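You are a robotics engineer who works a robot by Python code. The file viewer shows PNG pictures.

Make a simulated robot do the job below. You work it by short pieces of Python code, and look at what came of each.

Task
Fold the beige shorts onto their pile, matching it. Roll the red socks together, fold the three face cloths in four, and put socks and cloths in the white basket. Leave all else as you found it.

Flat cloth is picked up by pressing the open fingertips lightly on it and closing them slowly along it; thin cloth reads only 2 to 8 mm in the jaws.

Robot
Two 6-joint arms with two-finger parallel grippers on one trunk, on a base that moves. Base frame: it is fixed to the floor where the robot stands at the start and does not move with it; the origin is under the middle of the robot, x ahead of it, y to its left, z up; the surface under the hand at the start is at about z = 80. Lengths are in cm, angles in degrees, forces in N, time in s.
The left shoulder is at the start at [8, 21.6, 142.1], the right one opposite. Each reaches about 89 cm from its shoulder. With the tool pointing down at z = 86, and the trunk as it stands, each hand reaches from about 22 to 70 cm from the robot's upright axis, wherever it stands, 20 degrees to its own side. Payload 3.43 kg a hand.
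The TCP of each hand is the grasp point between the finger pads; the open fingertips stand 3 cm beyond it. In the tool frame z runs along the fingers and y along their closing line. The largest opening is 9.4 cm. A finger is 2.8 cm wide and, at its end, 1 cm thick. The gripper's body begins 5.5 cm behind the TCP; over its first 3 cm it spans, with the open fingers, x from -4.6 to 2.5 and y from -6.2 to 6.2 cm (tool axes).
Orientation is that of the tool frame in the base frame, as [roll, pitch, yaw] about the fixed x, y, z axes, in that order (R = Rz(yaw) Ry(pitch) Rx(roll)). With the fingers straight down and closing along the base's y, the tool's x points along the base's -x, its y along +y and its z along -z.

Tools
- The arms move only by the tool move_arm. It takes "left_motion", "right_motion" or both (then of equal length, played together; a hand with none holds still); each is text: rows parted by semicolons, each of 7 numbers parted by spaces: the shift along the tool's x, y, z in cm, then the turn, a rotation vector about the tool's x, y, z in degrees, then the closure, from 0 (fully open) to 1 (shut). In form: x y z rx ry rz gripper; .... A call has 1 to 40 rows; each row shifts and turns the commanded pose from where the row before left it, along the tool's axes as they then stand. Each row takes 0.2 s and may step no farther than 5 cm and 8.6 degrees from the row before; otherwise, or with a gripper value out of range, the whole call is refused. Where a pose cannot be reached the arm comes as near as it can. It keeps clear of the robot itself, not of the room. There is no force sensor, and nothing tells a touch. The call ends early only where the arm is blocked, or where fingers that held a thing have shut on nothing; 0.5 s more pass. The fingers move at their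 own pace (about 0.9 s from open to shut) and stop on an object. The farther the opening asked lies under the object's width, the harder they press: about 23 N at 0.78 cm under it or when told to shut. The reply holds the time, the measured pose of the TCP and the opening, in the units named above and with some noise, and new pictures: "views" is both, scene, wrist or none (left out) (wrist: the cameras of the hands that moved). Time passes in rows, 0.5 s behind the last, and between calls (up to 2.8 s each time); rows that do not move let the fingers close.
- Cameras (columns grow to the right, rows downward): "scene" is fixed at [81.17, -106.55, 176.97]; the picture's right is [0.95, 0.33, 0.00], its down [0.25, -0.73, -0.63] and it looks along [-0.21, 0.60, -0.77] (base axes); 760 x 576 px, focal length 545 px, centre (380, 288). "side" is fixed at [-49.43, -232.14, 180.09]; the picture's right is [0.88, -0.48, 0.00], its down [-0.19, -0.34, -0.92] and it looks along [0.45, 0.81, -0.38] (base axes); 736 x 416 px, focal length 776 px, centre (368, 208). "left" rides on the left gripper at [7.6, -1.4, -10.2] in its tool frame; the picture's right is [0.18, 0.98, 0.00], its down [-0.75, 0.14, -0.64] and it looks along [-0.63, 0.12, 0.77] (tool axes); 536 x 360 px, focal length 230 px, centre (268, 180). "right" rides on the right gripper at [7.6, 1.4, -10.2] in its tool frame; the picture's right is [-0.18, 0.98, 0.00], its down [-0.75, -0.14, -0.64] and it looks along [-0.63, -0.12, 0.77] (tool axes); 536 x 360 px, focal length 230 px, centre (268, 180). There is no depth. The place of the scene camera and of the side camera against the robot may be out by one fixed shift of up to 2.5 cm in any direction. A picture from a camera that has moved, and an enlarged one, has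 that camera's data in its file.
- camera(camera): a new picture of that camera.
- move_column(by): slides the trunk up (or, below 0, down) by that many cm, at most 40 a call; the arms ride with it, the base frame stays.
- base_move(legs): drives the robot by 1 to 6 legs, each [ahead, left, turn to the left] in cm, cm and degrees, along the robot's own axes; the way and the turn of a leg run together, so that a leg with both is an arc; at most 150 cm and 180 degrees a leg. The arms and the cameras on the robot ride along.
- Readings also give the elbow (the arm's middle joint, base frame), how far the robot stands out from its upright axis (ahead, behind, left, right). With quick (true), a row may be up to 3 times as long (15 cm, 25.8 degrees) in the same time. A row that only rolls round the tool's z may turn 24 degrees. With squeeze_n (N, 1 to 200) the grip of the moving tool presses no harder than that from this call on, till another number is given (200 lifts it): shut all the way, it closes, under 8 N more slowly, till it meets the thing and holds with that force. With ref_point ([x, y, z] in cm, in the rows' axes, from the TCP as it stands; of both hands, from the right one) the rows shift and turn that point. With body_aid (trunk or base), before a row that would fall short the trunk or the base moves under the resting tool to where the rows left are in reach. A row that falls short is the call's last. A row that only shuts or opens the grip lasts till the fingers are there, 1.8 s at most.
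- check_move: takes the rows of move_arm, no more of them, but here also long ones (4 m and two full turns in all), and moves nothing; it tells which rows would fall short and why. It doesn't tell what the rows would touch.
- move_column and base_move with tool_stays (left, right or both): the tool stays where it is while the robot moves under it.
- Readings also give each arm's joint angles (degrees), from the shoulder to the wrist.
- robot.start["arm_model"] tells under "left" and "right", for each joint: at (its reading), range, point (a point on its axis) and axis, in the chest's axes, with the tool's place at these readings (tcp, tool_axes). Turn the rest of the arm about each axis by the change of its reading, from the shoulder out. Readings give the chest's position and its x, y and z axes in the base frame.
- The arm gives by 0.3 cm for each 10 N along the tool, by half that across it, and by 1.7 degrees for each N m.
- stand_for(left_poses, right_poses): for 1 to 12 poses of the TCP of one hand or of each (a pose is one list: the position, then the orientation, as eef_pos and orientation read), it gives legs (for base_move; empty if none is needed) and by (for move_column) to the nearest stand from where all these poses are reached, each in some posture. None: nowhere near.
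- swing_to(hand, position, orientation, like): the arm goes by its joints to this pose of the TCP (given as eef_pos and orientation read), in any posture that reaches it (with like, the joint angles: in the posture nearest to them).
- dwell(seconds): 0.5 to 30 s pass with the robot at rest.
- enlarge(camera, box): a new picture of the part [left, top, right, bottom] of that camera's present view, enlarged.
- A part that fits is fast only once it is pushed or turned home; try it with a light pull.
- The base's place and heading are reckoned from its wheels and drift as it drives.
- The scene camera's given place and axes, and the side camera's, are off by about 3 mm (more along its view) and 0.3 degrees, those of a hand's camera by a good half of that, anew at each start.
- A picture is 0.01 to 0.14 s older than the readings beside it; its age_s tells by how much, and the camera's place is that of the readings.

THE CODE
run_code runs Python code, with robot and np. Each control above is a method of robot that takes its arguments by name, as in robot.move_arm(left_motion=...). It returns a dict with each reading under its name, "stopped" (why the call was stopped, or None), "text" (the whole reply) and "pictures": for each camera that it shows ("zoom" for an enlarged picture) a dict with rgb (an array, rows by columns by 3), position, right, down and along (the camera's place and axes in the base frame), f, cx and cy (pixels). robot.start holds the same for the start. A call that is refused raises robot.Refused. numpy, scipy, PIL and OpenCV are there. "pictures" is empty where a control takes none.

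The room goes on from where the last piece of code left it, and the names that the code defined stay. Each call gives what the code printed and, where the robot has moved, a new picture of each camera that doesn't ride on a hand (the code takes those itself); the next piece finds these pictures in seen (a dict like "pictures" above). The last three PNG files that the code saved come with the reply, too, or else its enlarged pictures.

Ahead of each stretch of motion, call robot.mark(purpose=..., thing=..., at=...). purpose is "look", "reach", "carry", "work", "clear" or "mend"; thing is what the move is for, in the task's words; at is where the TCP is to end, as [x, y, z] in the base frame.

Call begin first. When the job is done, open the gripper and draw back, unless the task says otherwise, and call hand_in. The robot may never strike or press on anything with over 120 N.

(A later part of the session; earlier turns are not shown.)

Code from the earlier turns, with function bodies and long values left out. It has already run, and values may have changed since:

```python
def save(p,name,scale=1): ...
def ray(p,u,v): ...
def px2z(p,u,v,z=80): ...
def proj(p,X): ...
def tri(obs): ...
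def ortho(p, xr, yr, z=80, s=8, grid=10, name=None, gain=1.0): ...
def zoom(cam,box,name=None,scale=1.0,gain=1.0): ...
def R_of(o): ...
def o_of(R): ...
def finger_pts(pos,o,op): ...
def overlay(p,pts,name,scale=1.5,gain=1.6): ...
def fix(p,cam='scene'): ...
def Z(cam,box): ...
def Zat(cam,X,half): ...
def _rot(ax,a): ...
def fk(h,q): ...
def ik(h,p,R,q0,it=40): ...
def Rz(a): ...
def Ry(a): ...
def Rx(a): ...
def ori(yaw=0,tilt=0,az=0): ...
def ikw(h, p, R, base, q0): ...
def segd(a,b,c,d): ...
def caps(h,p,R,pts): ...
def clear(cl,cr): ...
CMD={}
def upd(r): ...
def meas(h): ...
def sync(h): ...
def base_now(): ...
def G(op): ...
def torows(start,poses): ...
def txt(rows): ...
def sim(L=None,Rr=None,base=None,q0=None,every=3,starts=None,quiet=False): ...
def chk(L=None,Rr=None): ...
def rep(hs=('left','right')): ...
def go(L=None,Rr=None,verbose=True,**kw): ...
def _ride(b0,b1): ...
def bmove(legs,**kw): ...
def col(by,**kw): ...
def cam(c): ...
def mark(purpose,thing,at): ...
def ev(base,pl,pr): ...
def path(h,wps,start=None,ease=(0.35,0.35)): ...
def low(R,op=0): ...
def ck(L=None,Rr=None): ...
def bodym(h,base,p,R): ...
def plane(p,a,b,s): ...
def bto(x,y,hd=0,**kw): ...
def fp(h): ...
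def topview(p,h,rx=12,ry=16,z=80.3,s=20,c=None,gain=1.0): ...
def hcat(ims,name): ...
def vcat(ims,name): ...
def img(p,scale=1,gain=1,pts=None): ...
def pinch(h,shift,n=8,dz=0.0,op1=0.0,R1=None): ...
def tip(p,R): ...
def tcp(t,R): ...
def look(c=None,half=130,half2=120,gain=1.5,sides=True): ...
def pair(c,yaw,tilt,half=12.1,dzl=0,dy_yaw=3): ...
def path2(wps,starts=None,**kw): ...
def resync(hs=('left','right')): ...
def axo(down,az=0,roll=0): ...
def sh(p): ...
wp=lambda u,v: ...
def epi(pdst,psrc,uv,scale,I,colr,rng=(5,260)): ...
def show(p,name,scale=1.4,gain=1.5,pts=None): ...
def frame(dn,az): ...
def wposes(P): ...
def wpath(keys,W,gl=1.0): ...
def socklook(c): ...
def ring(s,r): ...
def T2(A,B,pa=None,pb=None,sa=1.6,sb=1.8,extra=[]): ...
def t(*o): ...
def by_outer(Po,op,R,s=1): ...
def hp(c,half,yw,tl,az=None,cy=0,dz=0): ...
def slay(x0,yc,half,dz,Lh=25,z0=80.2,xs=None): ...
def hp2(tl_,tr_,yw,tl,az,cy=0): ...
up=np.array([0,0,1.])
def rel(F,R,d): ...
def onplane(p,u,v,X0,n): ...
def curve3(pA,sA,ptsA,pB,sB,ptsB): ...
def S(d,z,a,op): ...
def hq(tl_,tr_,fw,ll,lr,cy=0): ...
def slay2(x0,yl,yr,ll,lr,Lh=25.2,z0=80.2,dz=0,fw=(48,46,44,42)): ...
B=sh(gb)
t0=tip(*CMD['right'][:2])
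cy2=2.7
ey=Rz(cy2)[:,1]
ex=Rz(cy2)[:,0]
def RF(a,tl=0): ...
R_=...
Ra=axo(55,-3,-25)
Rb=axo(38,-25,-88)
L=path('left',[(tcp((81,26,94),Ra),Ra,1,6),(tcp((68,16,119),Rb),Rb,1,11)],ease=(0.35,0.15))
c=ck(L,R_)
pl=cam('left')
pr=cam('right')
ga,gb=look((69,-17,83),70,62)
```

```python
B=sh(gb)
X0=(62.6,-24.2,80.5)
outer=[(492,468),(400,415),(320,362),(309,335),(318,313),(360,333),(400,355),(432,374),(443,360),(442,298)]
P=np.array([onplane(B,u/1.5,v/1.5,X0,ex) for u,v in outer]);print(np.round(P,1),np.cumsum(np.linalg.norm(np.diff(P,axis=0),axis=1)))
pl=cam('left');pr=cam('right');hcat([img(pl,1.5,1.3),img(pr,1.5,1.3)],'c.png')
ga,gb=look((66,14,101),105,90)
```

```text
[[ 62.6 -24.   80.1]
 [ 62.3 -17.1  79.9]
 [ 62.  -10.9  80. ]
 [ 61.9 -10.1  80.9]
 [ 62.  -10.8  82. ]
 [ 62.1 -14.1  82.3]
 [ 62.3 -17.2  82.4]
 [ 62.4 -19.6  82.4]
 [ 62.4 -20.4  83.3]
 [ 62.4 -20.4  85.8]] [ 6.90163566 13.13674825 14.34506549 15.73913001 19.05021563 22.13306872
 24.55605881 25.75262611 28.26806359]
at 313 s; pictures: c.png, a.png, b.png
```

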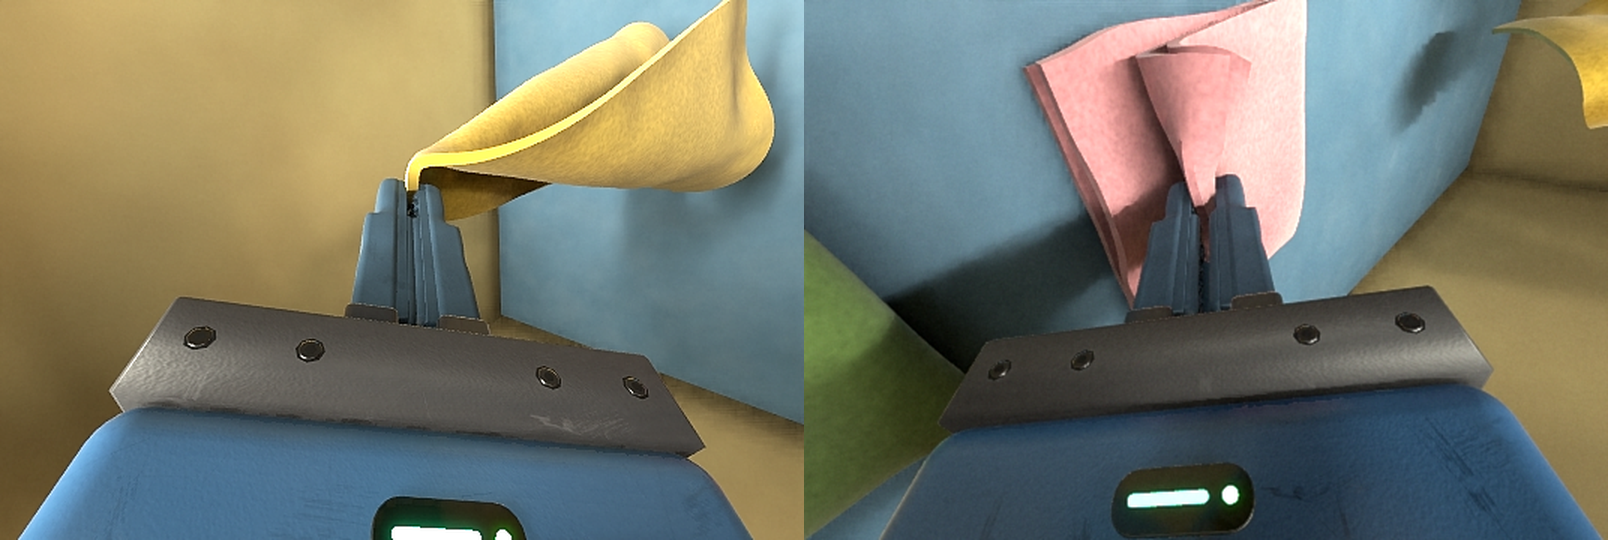

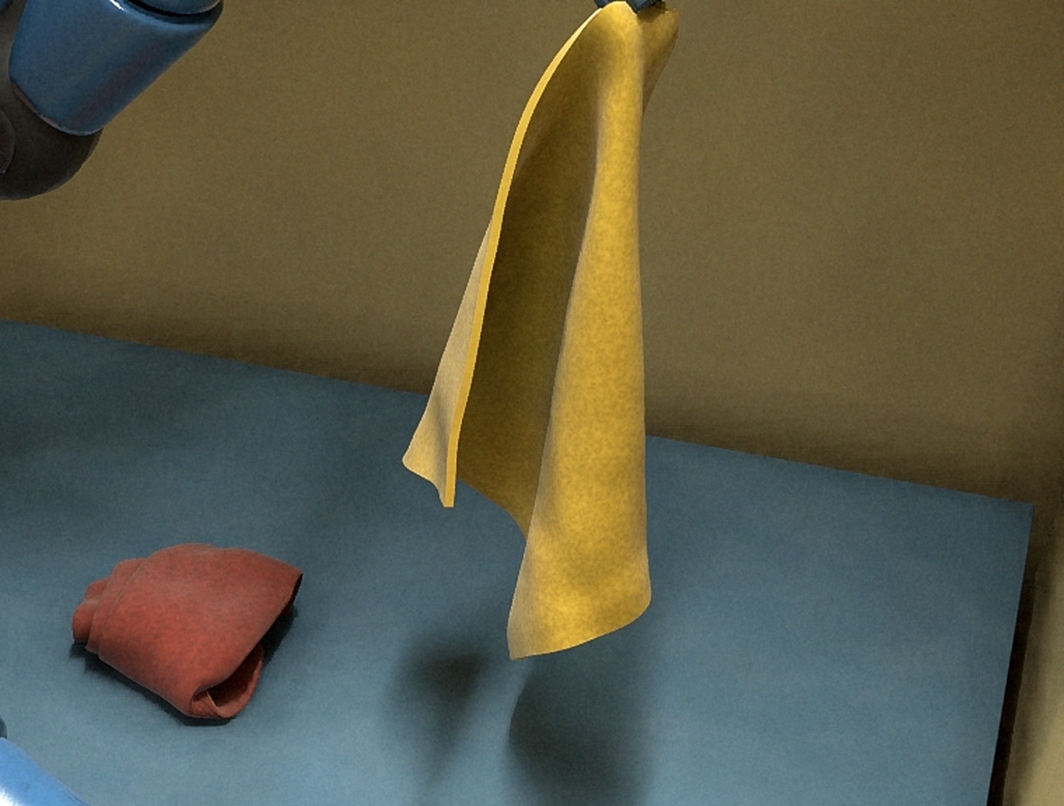

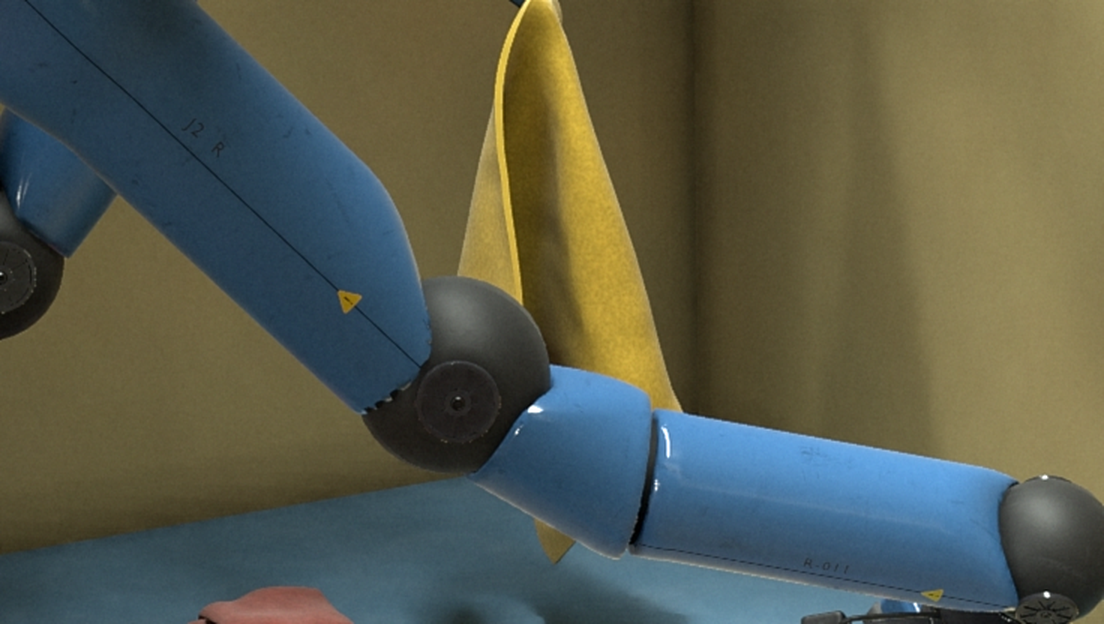

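```python
A=sh(ga)
g=tip(*CMD['left'][:2])
o,d=ray(A,448/1.4,506/1.4)
for z in (93,95,97): X=o+d*(z-o[2])/d[2];print(np.round(X,1),np.linalg.norm(X-g),proj(pl,X)*1.5)
print('bottom',t((A,1.4,513,659),(sh(gb),1.5,556,563)))
t1=t0-18.2*ey;t1[2]=0
R_=[S(.6,83.05,45,0),S(1.2,82.85,44,0),S(1.4,82.8,44,1.3),S(1.6,82.9,43,2.0),S(2.1,83.0,41,2.6),S(3.1,83.0,38,2.8),S(4.3,82.9,35,2.8),S(5.6,82.9,33,2.8),S(6.7,83.5,32,2.8)]
RRa=axo(5,88,180)
R_+=path('right',[(tcp(t1-7.3*ey+up*87,RF(36,3)),RF(36,3),G(2.8),2),(tcp((65,-16,93),axo(28,88,135)),axo(28,88,135),G(3.4),8),(tcp((61.5,0,92),RRa),RRa,G(3.6),9)],R_[-1])
L=path('left',[(tcp((68,16,114.8),Rb),Rb,1,len(R_))])
c=ck(L,R_);print(c);sim(L,R_)
```

```text
[61.9 15.8 93. ] 26.698134509359324 [735.60745977 136.83658435]
[62.4 12.8 95. ] 24.860630263690076 [728.47326783  92.03707085]
[62.8  9.7 97. ] 23.449374401021995 [720.13308623  39.66448528]
bottom (array([66.57, 16.06, 84.35]), array([0.01, 0.01]))
every row is in reach
 0 |l p[66, 17, 121] q[-5, 20, 137, 16, -106, 80] ez106 dq0 |r p[69, -23, 85] q[23, 36, 39, 40, -97, -28] ez111 dq3 clr30
 3 |l p[66, 17, 120] q[-5, 20, 137, 16, -106, 80] ez105 dq0 |r p[69, -24, 85] q[23, 36, 40, 38, -96, -28] ez111 dq2 clr30
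 6 |l p[66, 17, 120] q[-5, 19, 137, 16, -105, 80] ez105 dq0 |r p[69, -26, 85] q[23, 35, 47, 31, -97, -26] ez110 dq3 clr30
 9 |l p[66, 17, 120] q[-5, 18, 137, 16, -104, 80] ez105 dq0 |r p[69, -29, 88] q[26, 35, 52, 31, -101, -26] ez110 dq4 clr30
12 |l p[66, 17, 119] q[-5, 17, 136, 16, -103, 79] ez105 dq0 |r p[69, -28, 91] q[28, 35, 55, 39, -108, -11] ez110 dq7 clr30
15 |l p[66, 17, 118] q[-5, 17, 136, 16, -102, 79] ez104 dq0 |r p[67, -24, 94] q[27, 30, 63, 50, -113, 13] ez108 dq8 clr30
18 |l p[66, 17, 118] q[-5, 16, 136, 16, -101, 79] ez104 dq0 |r p[65, -19, 94] q[25, 22, 71, 61, -111, 37] ez106 dq7 clr30
21 |l p[66, 17, 117] q[-5, 15, 136, 16, -100, 78] ez104 dq0 |r p[63, -13, 94] q[20, 18, 71, 68, -109, 53] ez105 dq5 clr30
24 |l p[66, 17, 117] q[-5, 14, 135, 16, -99, 78] ez104 dq0 |r p[62, -7, 93] q[14, 14, 70, 76, -102, 67] ez104 dq4 clr27
27 |l p[66, 17, 117] q[-5, 14, 135, 16, -99, 78] ez104 dq0 |r p[61, -3, 92] q[10, 12, 68, 84, -97, 79] ez103 dq4 clr25
left rows 28 max step 0.2 cm 0.0 deg; right rows 28 max step 2.2 cm 6.8 deg; worst ik 0.01, min clearance 25.0
at 314 s; pictures: scene, side
```

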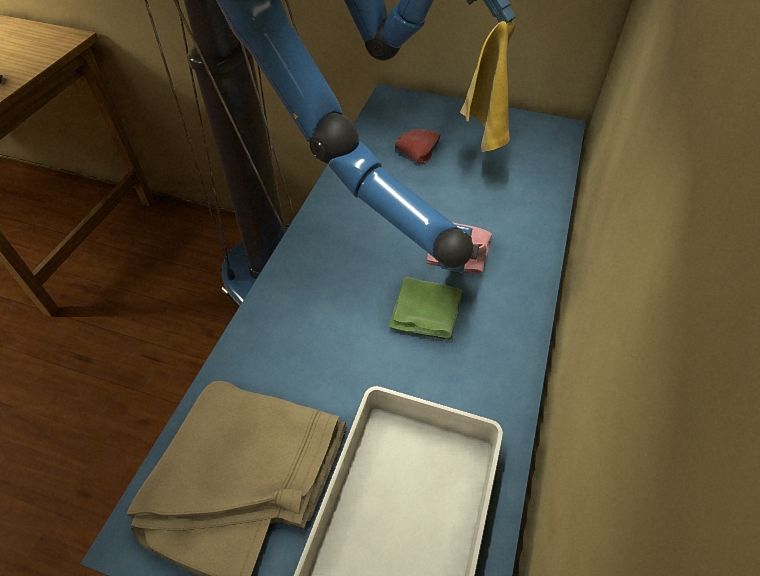

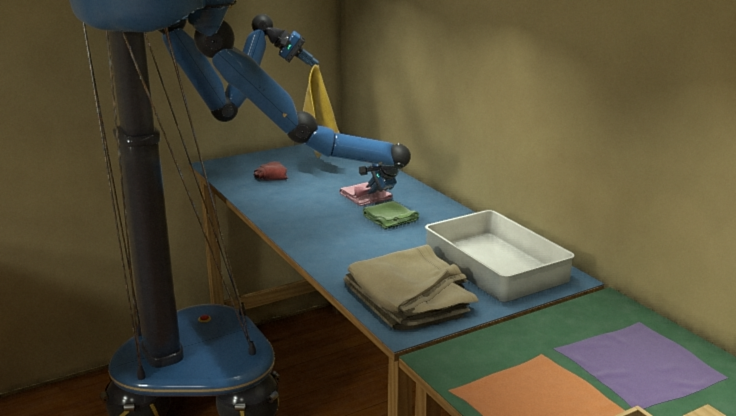

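```python
R_=R_[:9]
RRa=axo(3,92,180)
R_+=path('right',[(tcp(t1-7.3*ey+up*87,RF(36,3)),RF(36,3),G(2.8),2),(tcp((65,-16,93),axo(26,90,135)),axo(26,90,135),G(3.2),8),(tcp((63,-1,94.5),RRa),RRa,G(3.4),9)],R_[-1])
L=path('left',[(tcp((68,16,114.5),Rb),Rb,1,len(R_))])
c=ck(L,R_);print(c);sim(L,R_,every=100)
if 'every row' in c:
    mark('clear','pink face cloth',R_[10][0])
    go(L[:11],R_[:11])
    mark('reach','yellow face cloth',R_[-1][0])
    go(L[11:],R_[11:])
    pl=cam('left');pr=cam('right');hcat([img(pl,1.5,1.3),img(pr,1.5,1.3)],'c.png')
    ga,gb=look((66,6,95),105,90)
```

```text
every row is in reach
 0 |l p[66, 17, 121] q[-5, 20, 137, 16, -106, 80] ez106 dq0 |r p[69, -23, 85] q[23, 36, 39, 40, -97, -28] ez111 dq3 clr30
27 |l p[66, 17, 116] q[-5, 13, 135, 15, -98, 78] ez104 dq0 |r p[63, -4, 95] q[11, 17, 63, 85, -102, 80] ez105 dq4 clr23
left rows 28 max step 0.2 cm 0.0 deg; right rows 28 max step 2.0 cm 6.8 deg; worst ik 0.01, min clearance 23.1
left at [ 65.94  17.   119.22] meas-cmd [ 0.08  0.   -0.01] ang 0.3 open 0.28 q [-5.4, 18.0, 0.0, 136.4, 16.1, -103.5, 79.2]
right at [ 69.38 -29.11  89.43] meas-cmd [0.11 0.03 0.01] ang 0.5 open 2.81 q [26.9, 34.1, 0.0, 55.1, 33.5, -103.3, -24.8]
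t 316.7 base [11.76, 5.34, 0.0] chest [11.68, 5.24, 138.14]
left at [ 65.95  17.02 116.38] meas-cmd [0.09 0.02 0.03] ang 0.3 open 0.28 q [-5.3, 13.7, 0.0, 135.0, 15.8, -98.0, 77.6]
right at [63.07 -4.   94.65] meas-cmd [-0.03 -0.01 -0.01] ang 0.3 open 3.42 q [10.5, 17.2, 0.0, 63.3, 84.9, -102.1, 79.7]
t 320.6 base [11.77, 5.34, 0.0] chest [11.65, 5.25, 138.14]
at 321 s; pictures: scene, side, c.png, a.png, b.png
```

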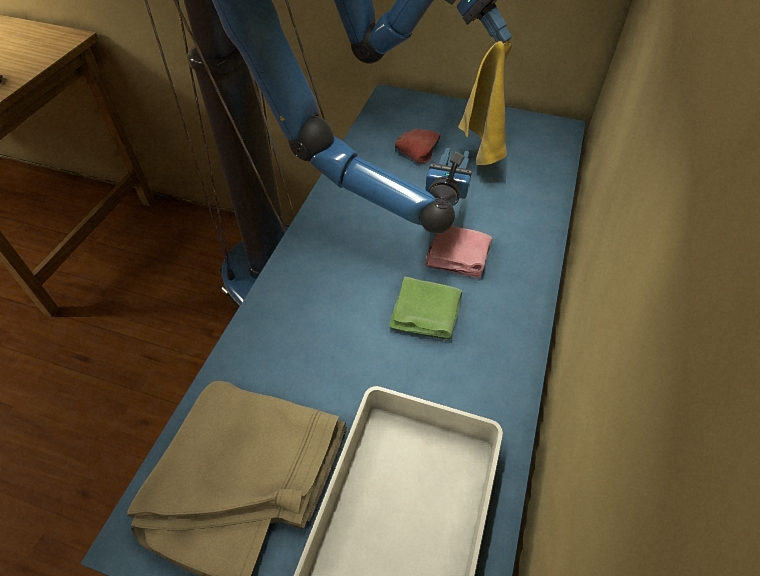

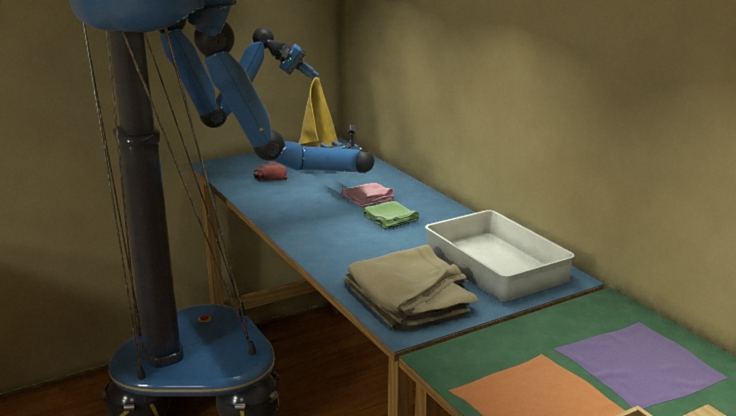

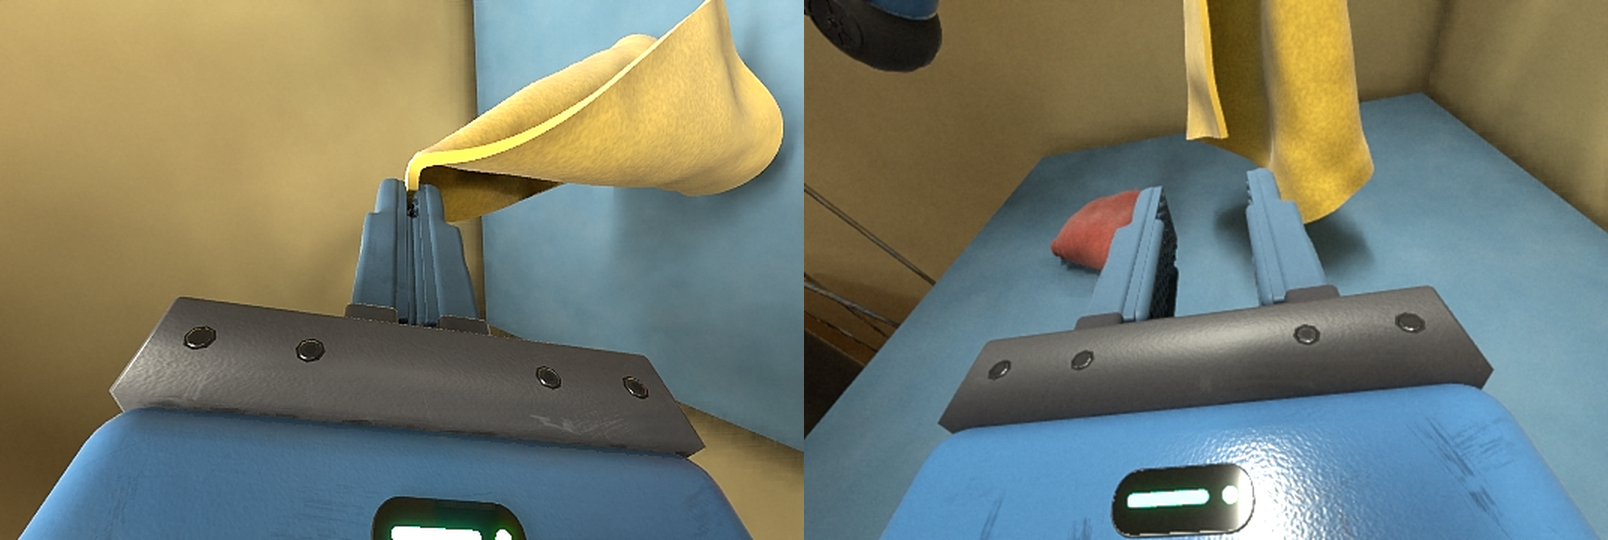

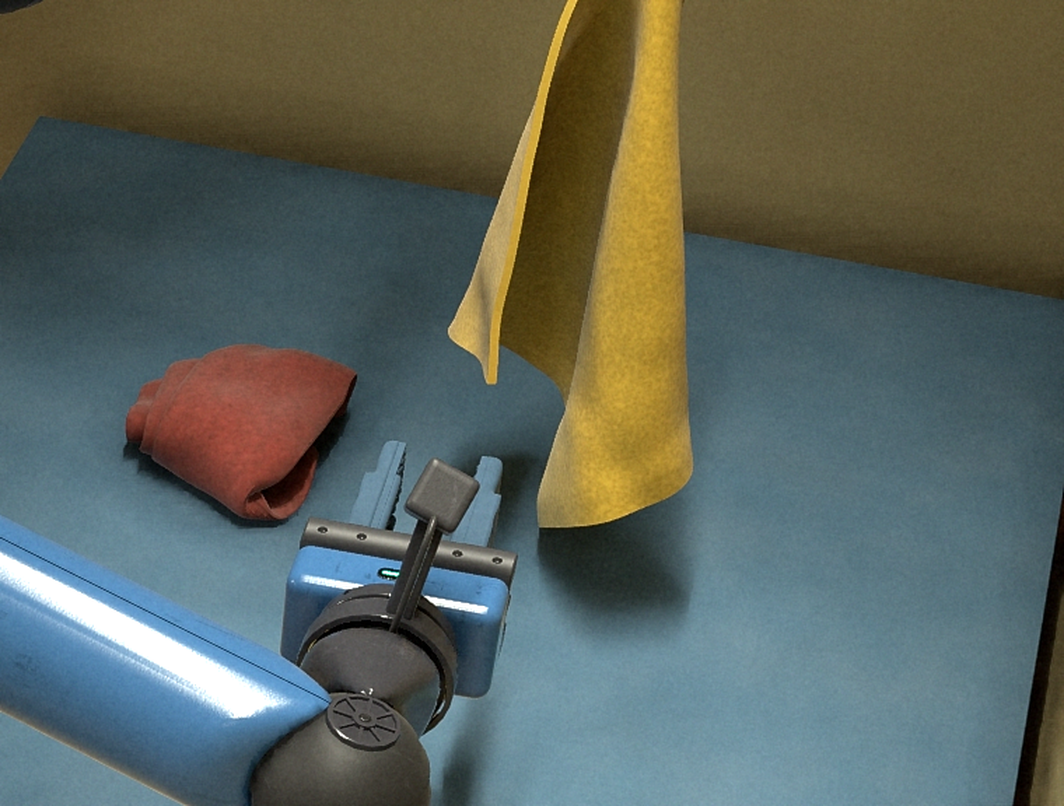

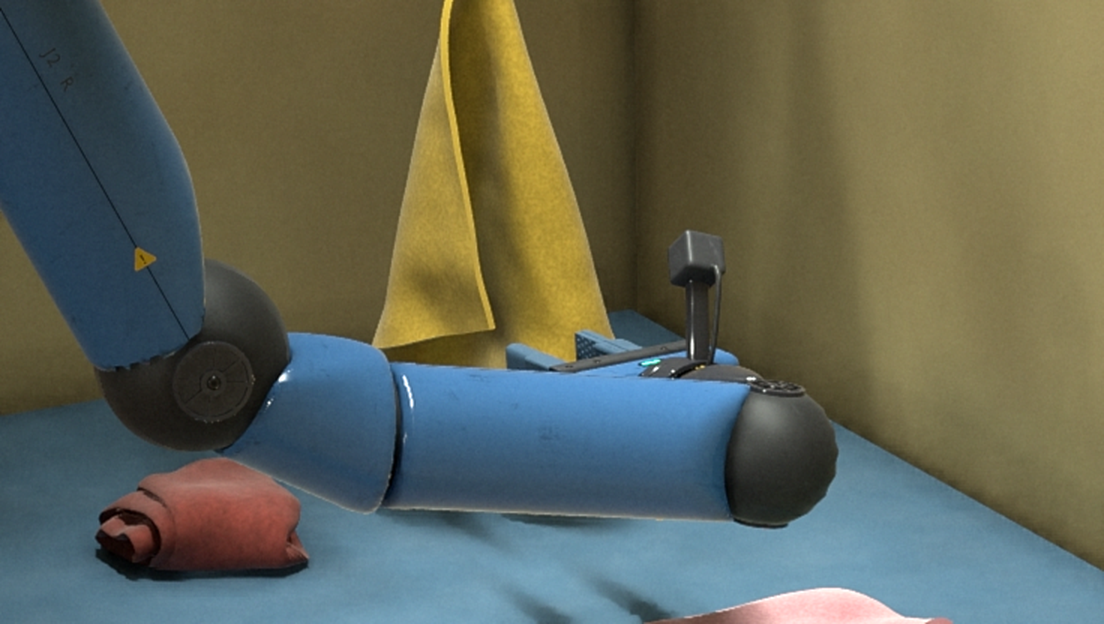

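```python
A=sh(ga);B=sh(gb)
print('C',t((A,1.4,491,383),(B,1.5,492,329),(pr,1.5,1224-804,138)))
print('C',t((A,1.4,491,383),(pr,1.5,1224-804,138)),t((B,1.5,492,329),(pr,1.5,1224-804,138)))
print('fold',t((A,1.4,448,331),(B,1.5,374,347),(pr,1.5,1186-804,138)))
print('edge up',curve3(pr,1.5,[(1213-804,80),(1203-804,20)],B,1.5,[(490,329),(478,270),(462,180),(448,90)]))
p,R=meas('right')[:2]
zr=Z('right',[200,40,340,160]);show(zr,'c.png',1.5,1.2)
look((69,-17,83),70,62);
```

```text
C (array([63.27,  8.6 , 93.61]), array([0.37, 0.2 , 0.47]))
C (array([63.52,  6.7 , 94.58]), array([0.33, 0.33])) (array([63.66,  9.83, 93.25]), array([0.05, 0.05]))
fold (array([59.4 , 17.01, 90.64]), array([0.54, 0.29, 0.54]))
edge up [[6.346e+01 1.118e+01 9.658e+01 2.000e-02]
 [6.338e+01 1.220e+01 9.973e+01 4.000e-02]]
at 321 s; pictures: c.png, a.png, b.png
```

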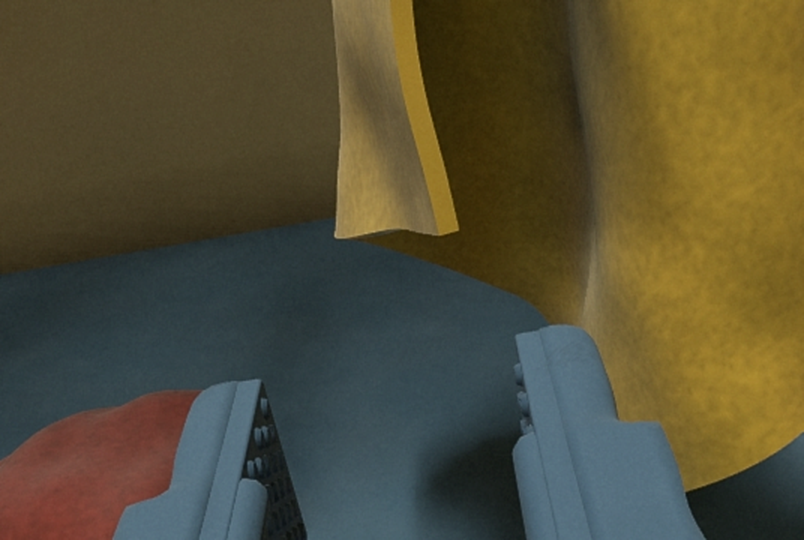

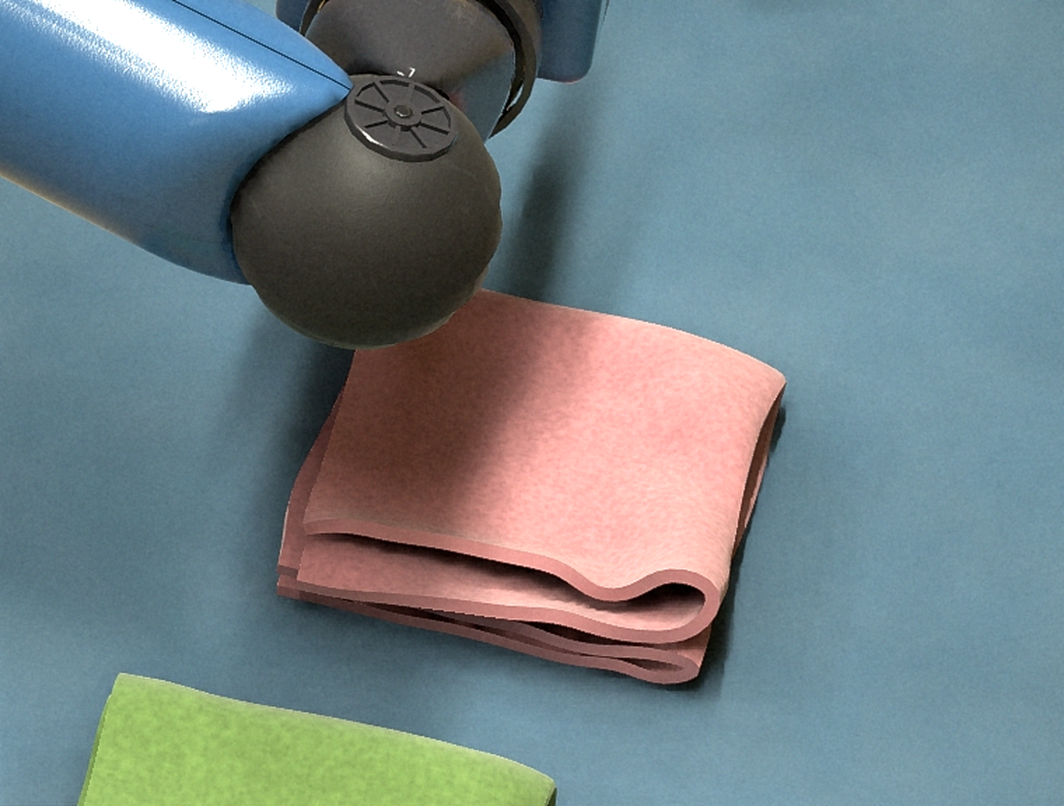

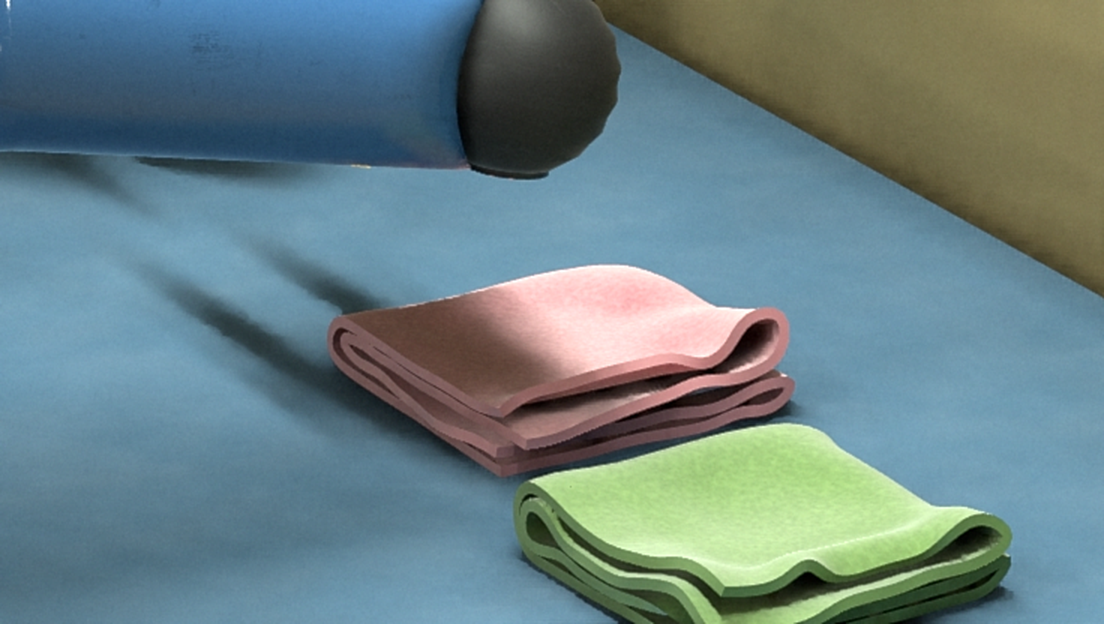

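```python
RRb=axo(2,99,180)
R_=path('right',[(tcp((63.15,10.2,94.3),RRb),RRb,G(3.2),7)])
c=ck(None,R_);print(c)
if 'every row' in c:
    mark('reach','yellow face cloth',R_[-1][0])
    o2,d2=ray(pr,(1224-804)/1.5,138/1.5)
    go(None,R_)
    pr=cam('right');zr=Z('right',[200,70,340,190]);show(zr,'c.png',1.6,1.2)
    ga,gb=look((64,10,95),63,62)
```

```text
every row is in reach
right at [63.61  7.3  94.39] meas-cmd [-0.01  0.06 -0.01] ang 0.3 open 3.12 q [-4.0, 22.6, 0.0, 53.8, 87.0, -94.6, 76.3]
t 322.5 base [11.77, 5.34, 0.0] chest [11.66, 5.26, 138.14]
at 322 s; pictures: scene, side, c.png, a.png, b.png
```

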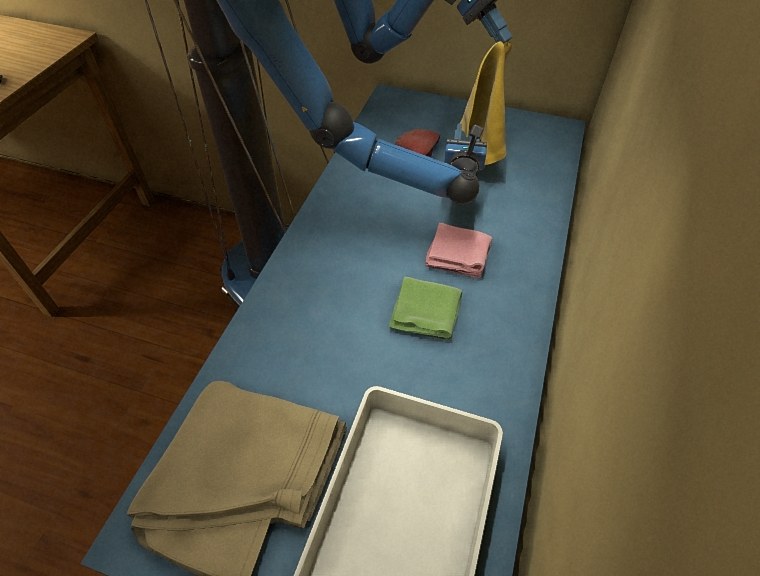

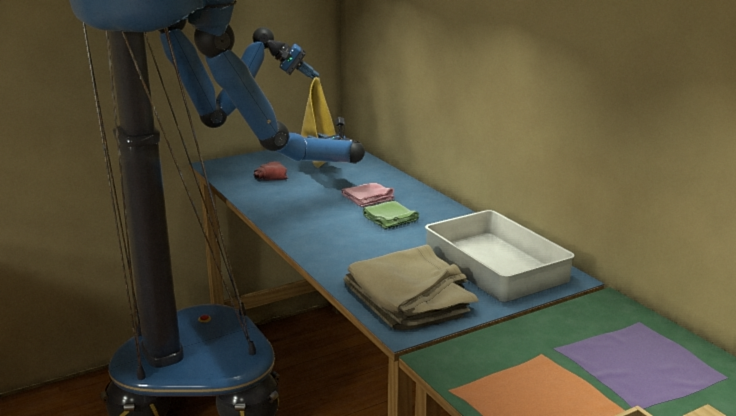

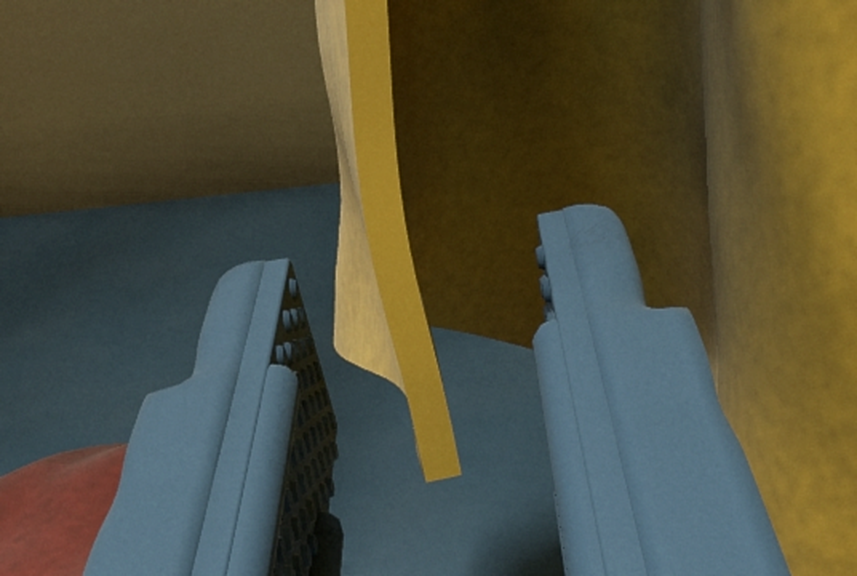

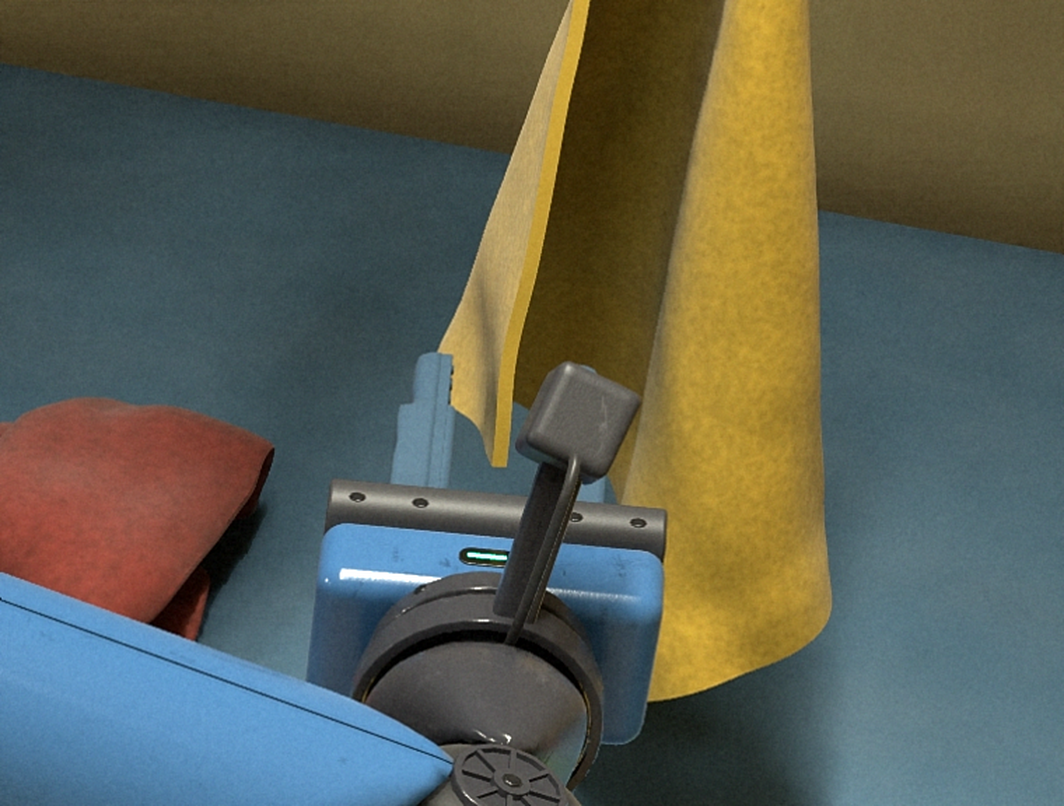

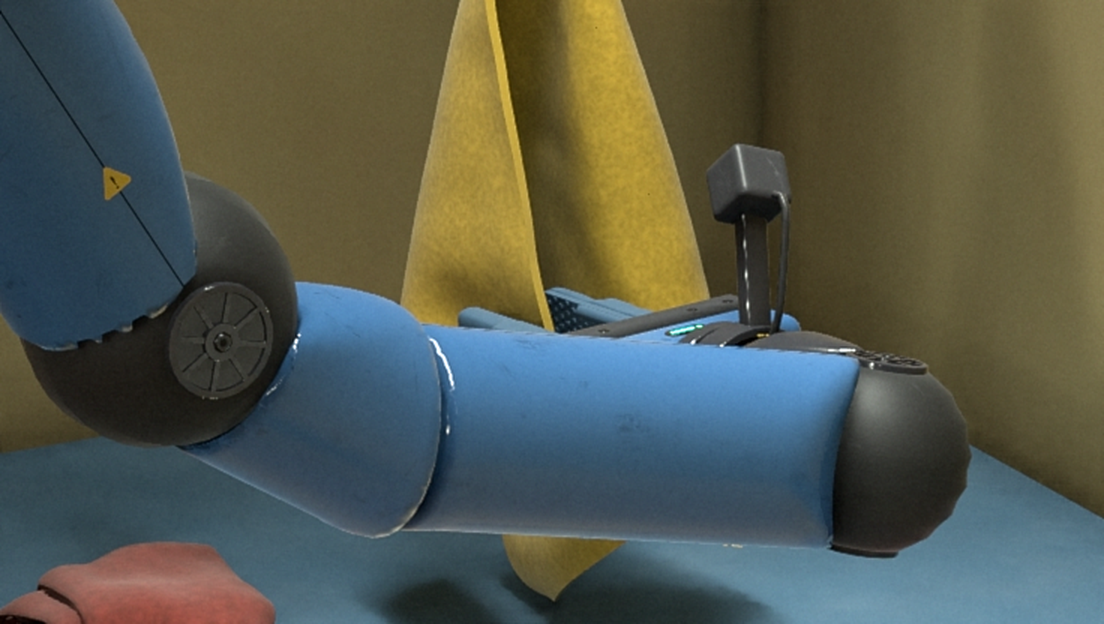

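```python
o3,d3=ray(zr,443/1.6,478/1.6)
M=sum(np.eye(3)-np.outer(d,d) for d in (d2,d3));bb=(np.eye(3)-np.outer(d2,d2))@o2+(np.eye(3)-np.outer(d3,d3))@o3
C2=np.linalg.solve(M,bb);p,R=meas('right')[:2]
print(C2,np.linalg.norm(np.cross(C2-o3,d3)),R.T@(C2-p))
```

```text
[63.81246935  7.61515729 94.08224301] 0.033991389549027064 [-0.29803468  0.25114179  0.28833218]
at 322 s; pictures: none, as the robot has not moved
```

```python
p0,R0,_=CMD['right'];p1=p0+0.15*R0[:,1]
go(None,[(p0,R0,G(2.2)),(p1,R0,G(1.1)),(p1,R0,1),(p1,R0,1)])
H=hq((60,19.5,110),(60,-3.7,110),48,33,22)
Rm=axo(18,68,155)
R_=path('right',[(tcp((61.5,2,100),Rm),Rm,1,7),(H[1][0],H[1][1],1,9)])
L=path('left',[(H[0][0],H[0][1],1,16)])
print([float(round(np.linalg.norm(tip(*a[:2])-tip(*b_[:2])),1)) for a,b_ in zip(L,R_)])
c=ck(L,R_);print(c);sim(L,R_)
zr=Z('right',[200,70,340,190]);show(zr,'c.png',1.6,1.2)
```

```text
right at [63.74  7.27 94.37] meas-cmd [-0.03  0.01 -0.03] ang 0.3 open 0.39 q [-4.0, 23.0, 0.0, 53.3, 86.9, -94.7, 76.1]
t 328.6 base [11.77, 5.34, 0.0] chest [11.65, 5.25, 138.14]
[21.3, 20.9, 20.6, 20.4, 20.3, 20.2, 20.2, 20.2, 20.2, 20.3, 20.6, 21.0, 21.6, 22.1, 22.7, 23.2]
every row is in reach
 0 |l p[66, 17, 116] q[-5, 13, 135, 17, -98, 79] ez104 dq1 |r p[64, 7, 95] q[-3, 18, 64, 85, -91, 79] ez105 dq10 clr18
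 3 |l p[64, 18, 115] q[-2, 11, 137, 21, -98, 81] ez103 dq2 |r p[62, 3, 98] q[1, 6, 89, 77, -85, 84] ez103 dq8 clr17
 6 |l p[63, 19, 114] q[1, 7, 138, 27, -97, 82] ez103 dq2 |r p[60, -1, 101] q[4, -3, 109, 67, -79, 87] ez102 dq6 clr17
 9 |l p[61, 20, 113] q[5, 3, 140, 32, -96, 83] ez102 dq2 |r p[59, -3, 105] q[3, -5, 125, 51, -82, 93] ez102 dq5 clr17
12 |l p[59, 21, 112] q[9, 0, 141, 37, -96, 83] ez102 dq2 |r p[58, -4, 109] q[-1, -4, 137, 34, -88, 97] ez102 dq6 clr18
15 |l p[58, 21, 112] q[12, -2, 140, 42, -95, 84] ez102 dq1 |r p[58, -5, 112] q[-9, -3, 145, 15, -92, 97] ez102 dq7 clr17
left rows 16 max step 0.8 cm 1.4 deg; right rows 16 max step 1.9 cm 5.6 deg; worst ik 0.01, min clearance 16.6
at 329 s; pictures: scene, side, c.png
```

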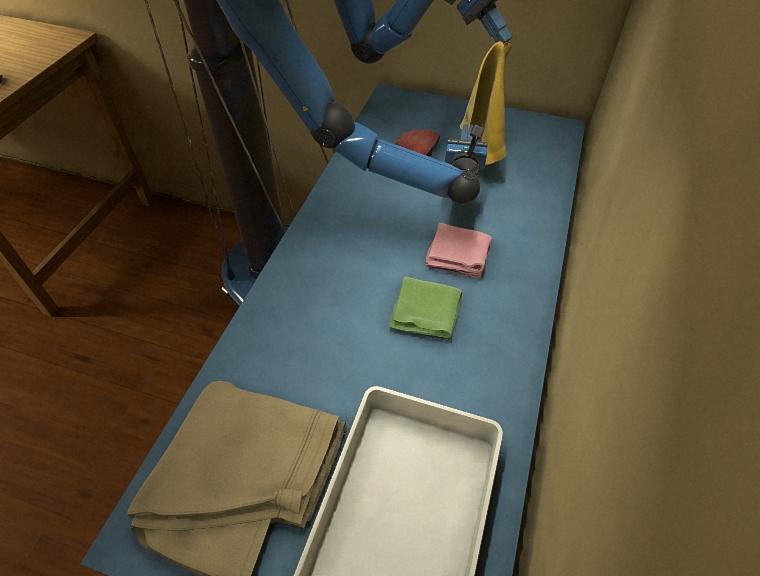

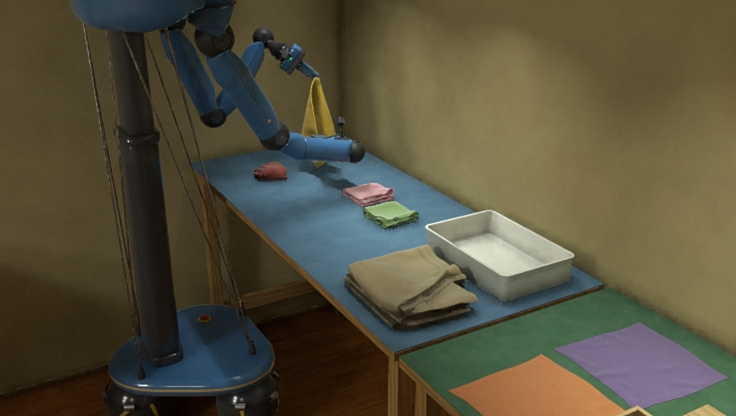

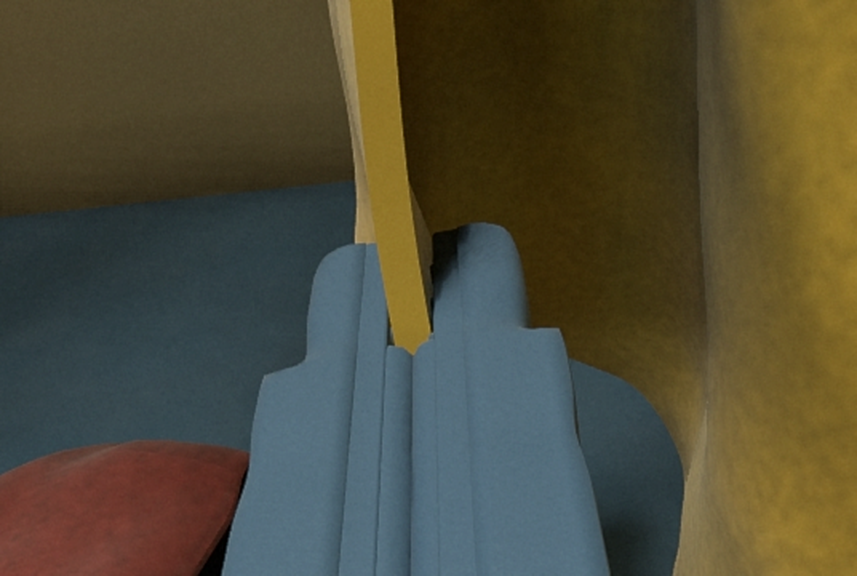

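```python
H=hq((61,19.5,110),(61,-3.7,110),48,33,22)
R_=path('right',[(tcp((62,2,101),Rm),Rm,1,7),(H[1][0],H[1][1],1,9)])
Rb2=axo(36,-30,-100)
L=path('left',[(tcp((65.5,17.5,114),Rb2),Rb2,1,7),(H[0][0],H[0][1],1,9)])
print([float(round(np.linalg.norm(tip(*a[:2])-tip(*b_[:2])),1)) for a,b_ in zip(L,R_)])
c=ck(L,R_);print(c);sim(L,R_,every=100)
if 'every row' in c:
    mark('work','yellow face cloth',R_[-1][0])
    go(L,R_)
    pl=cam('left');pr=cam('right');hcat([img(pl,1.5,1.3),img(pr,1.5,1.3)],'c.png')
    ga,gb=look((61,8,97),110,85)
```

```text
[21.3, 21.0, 20.7, 20.5, 20.5, 20.5, 20.5, 20.5, 20.5, 20.6, 20.7, 21.1, 21.6, 22.1, 22.7, 23.2]
every row is in reach
 0 |l p[66, 17, 116] q[-5, 13, 135, 17, -98, 79] ez104 dq1 |r p[64, 7, 95] q[-3, 18, 64, 85, -91, 79] ez105 dq10 clr18
15 |l p[59, 21, 112] q[11, 0, 139, 41, -95, 84] ez102 dq2 |r p[59, -5, 112] q[-9, -1, 143, 16, -92, 96] ez102 dq7 clr17
left rows 16 max step 0.9 cm 1.5 deg; right rows 16 max step 2.0 cm 5.6 deg; worst ik 0.01, min clearance 16.9
left at [ 59.21  21.16 111.66] meas-cmd [ 0.08  0.03 -0.02] ang 0.1 open 0.27 q [11.5, -0.2, 0.0, 138.6, 41.4, -95.0, 84.2]
right at [ 58.85  -4.81 111.87] meas-cmd [-0.08  0.01  0.01] ang 0.4 open 0.36 q [-8.5, -1.5, 0.0, 143.3, 15.6, -91.6, 96.3]
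t 332.3 base [11.76, 5.34, 0.0] chest [11.63, 5.26, 138.14]
at 334 s; pictures: scene, side, c.png, a.png, b.png
```

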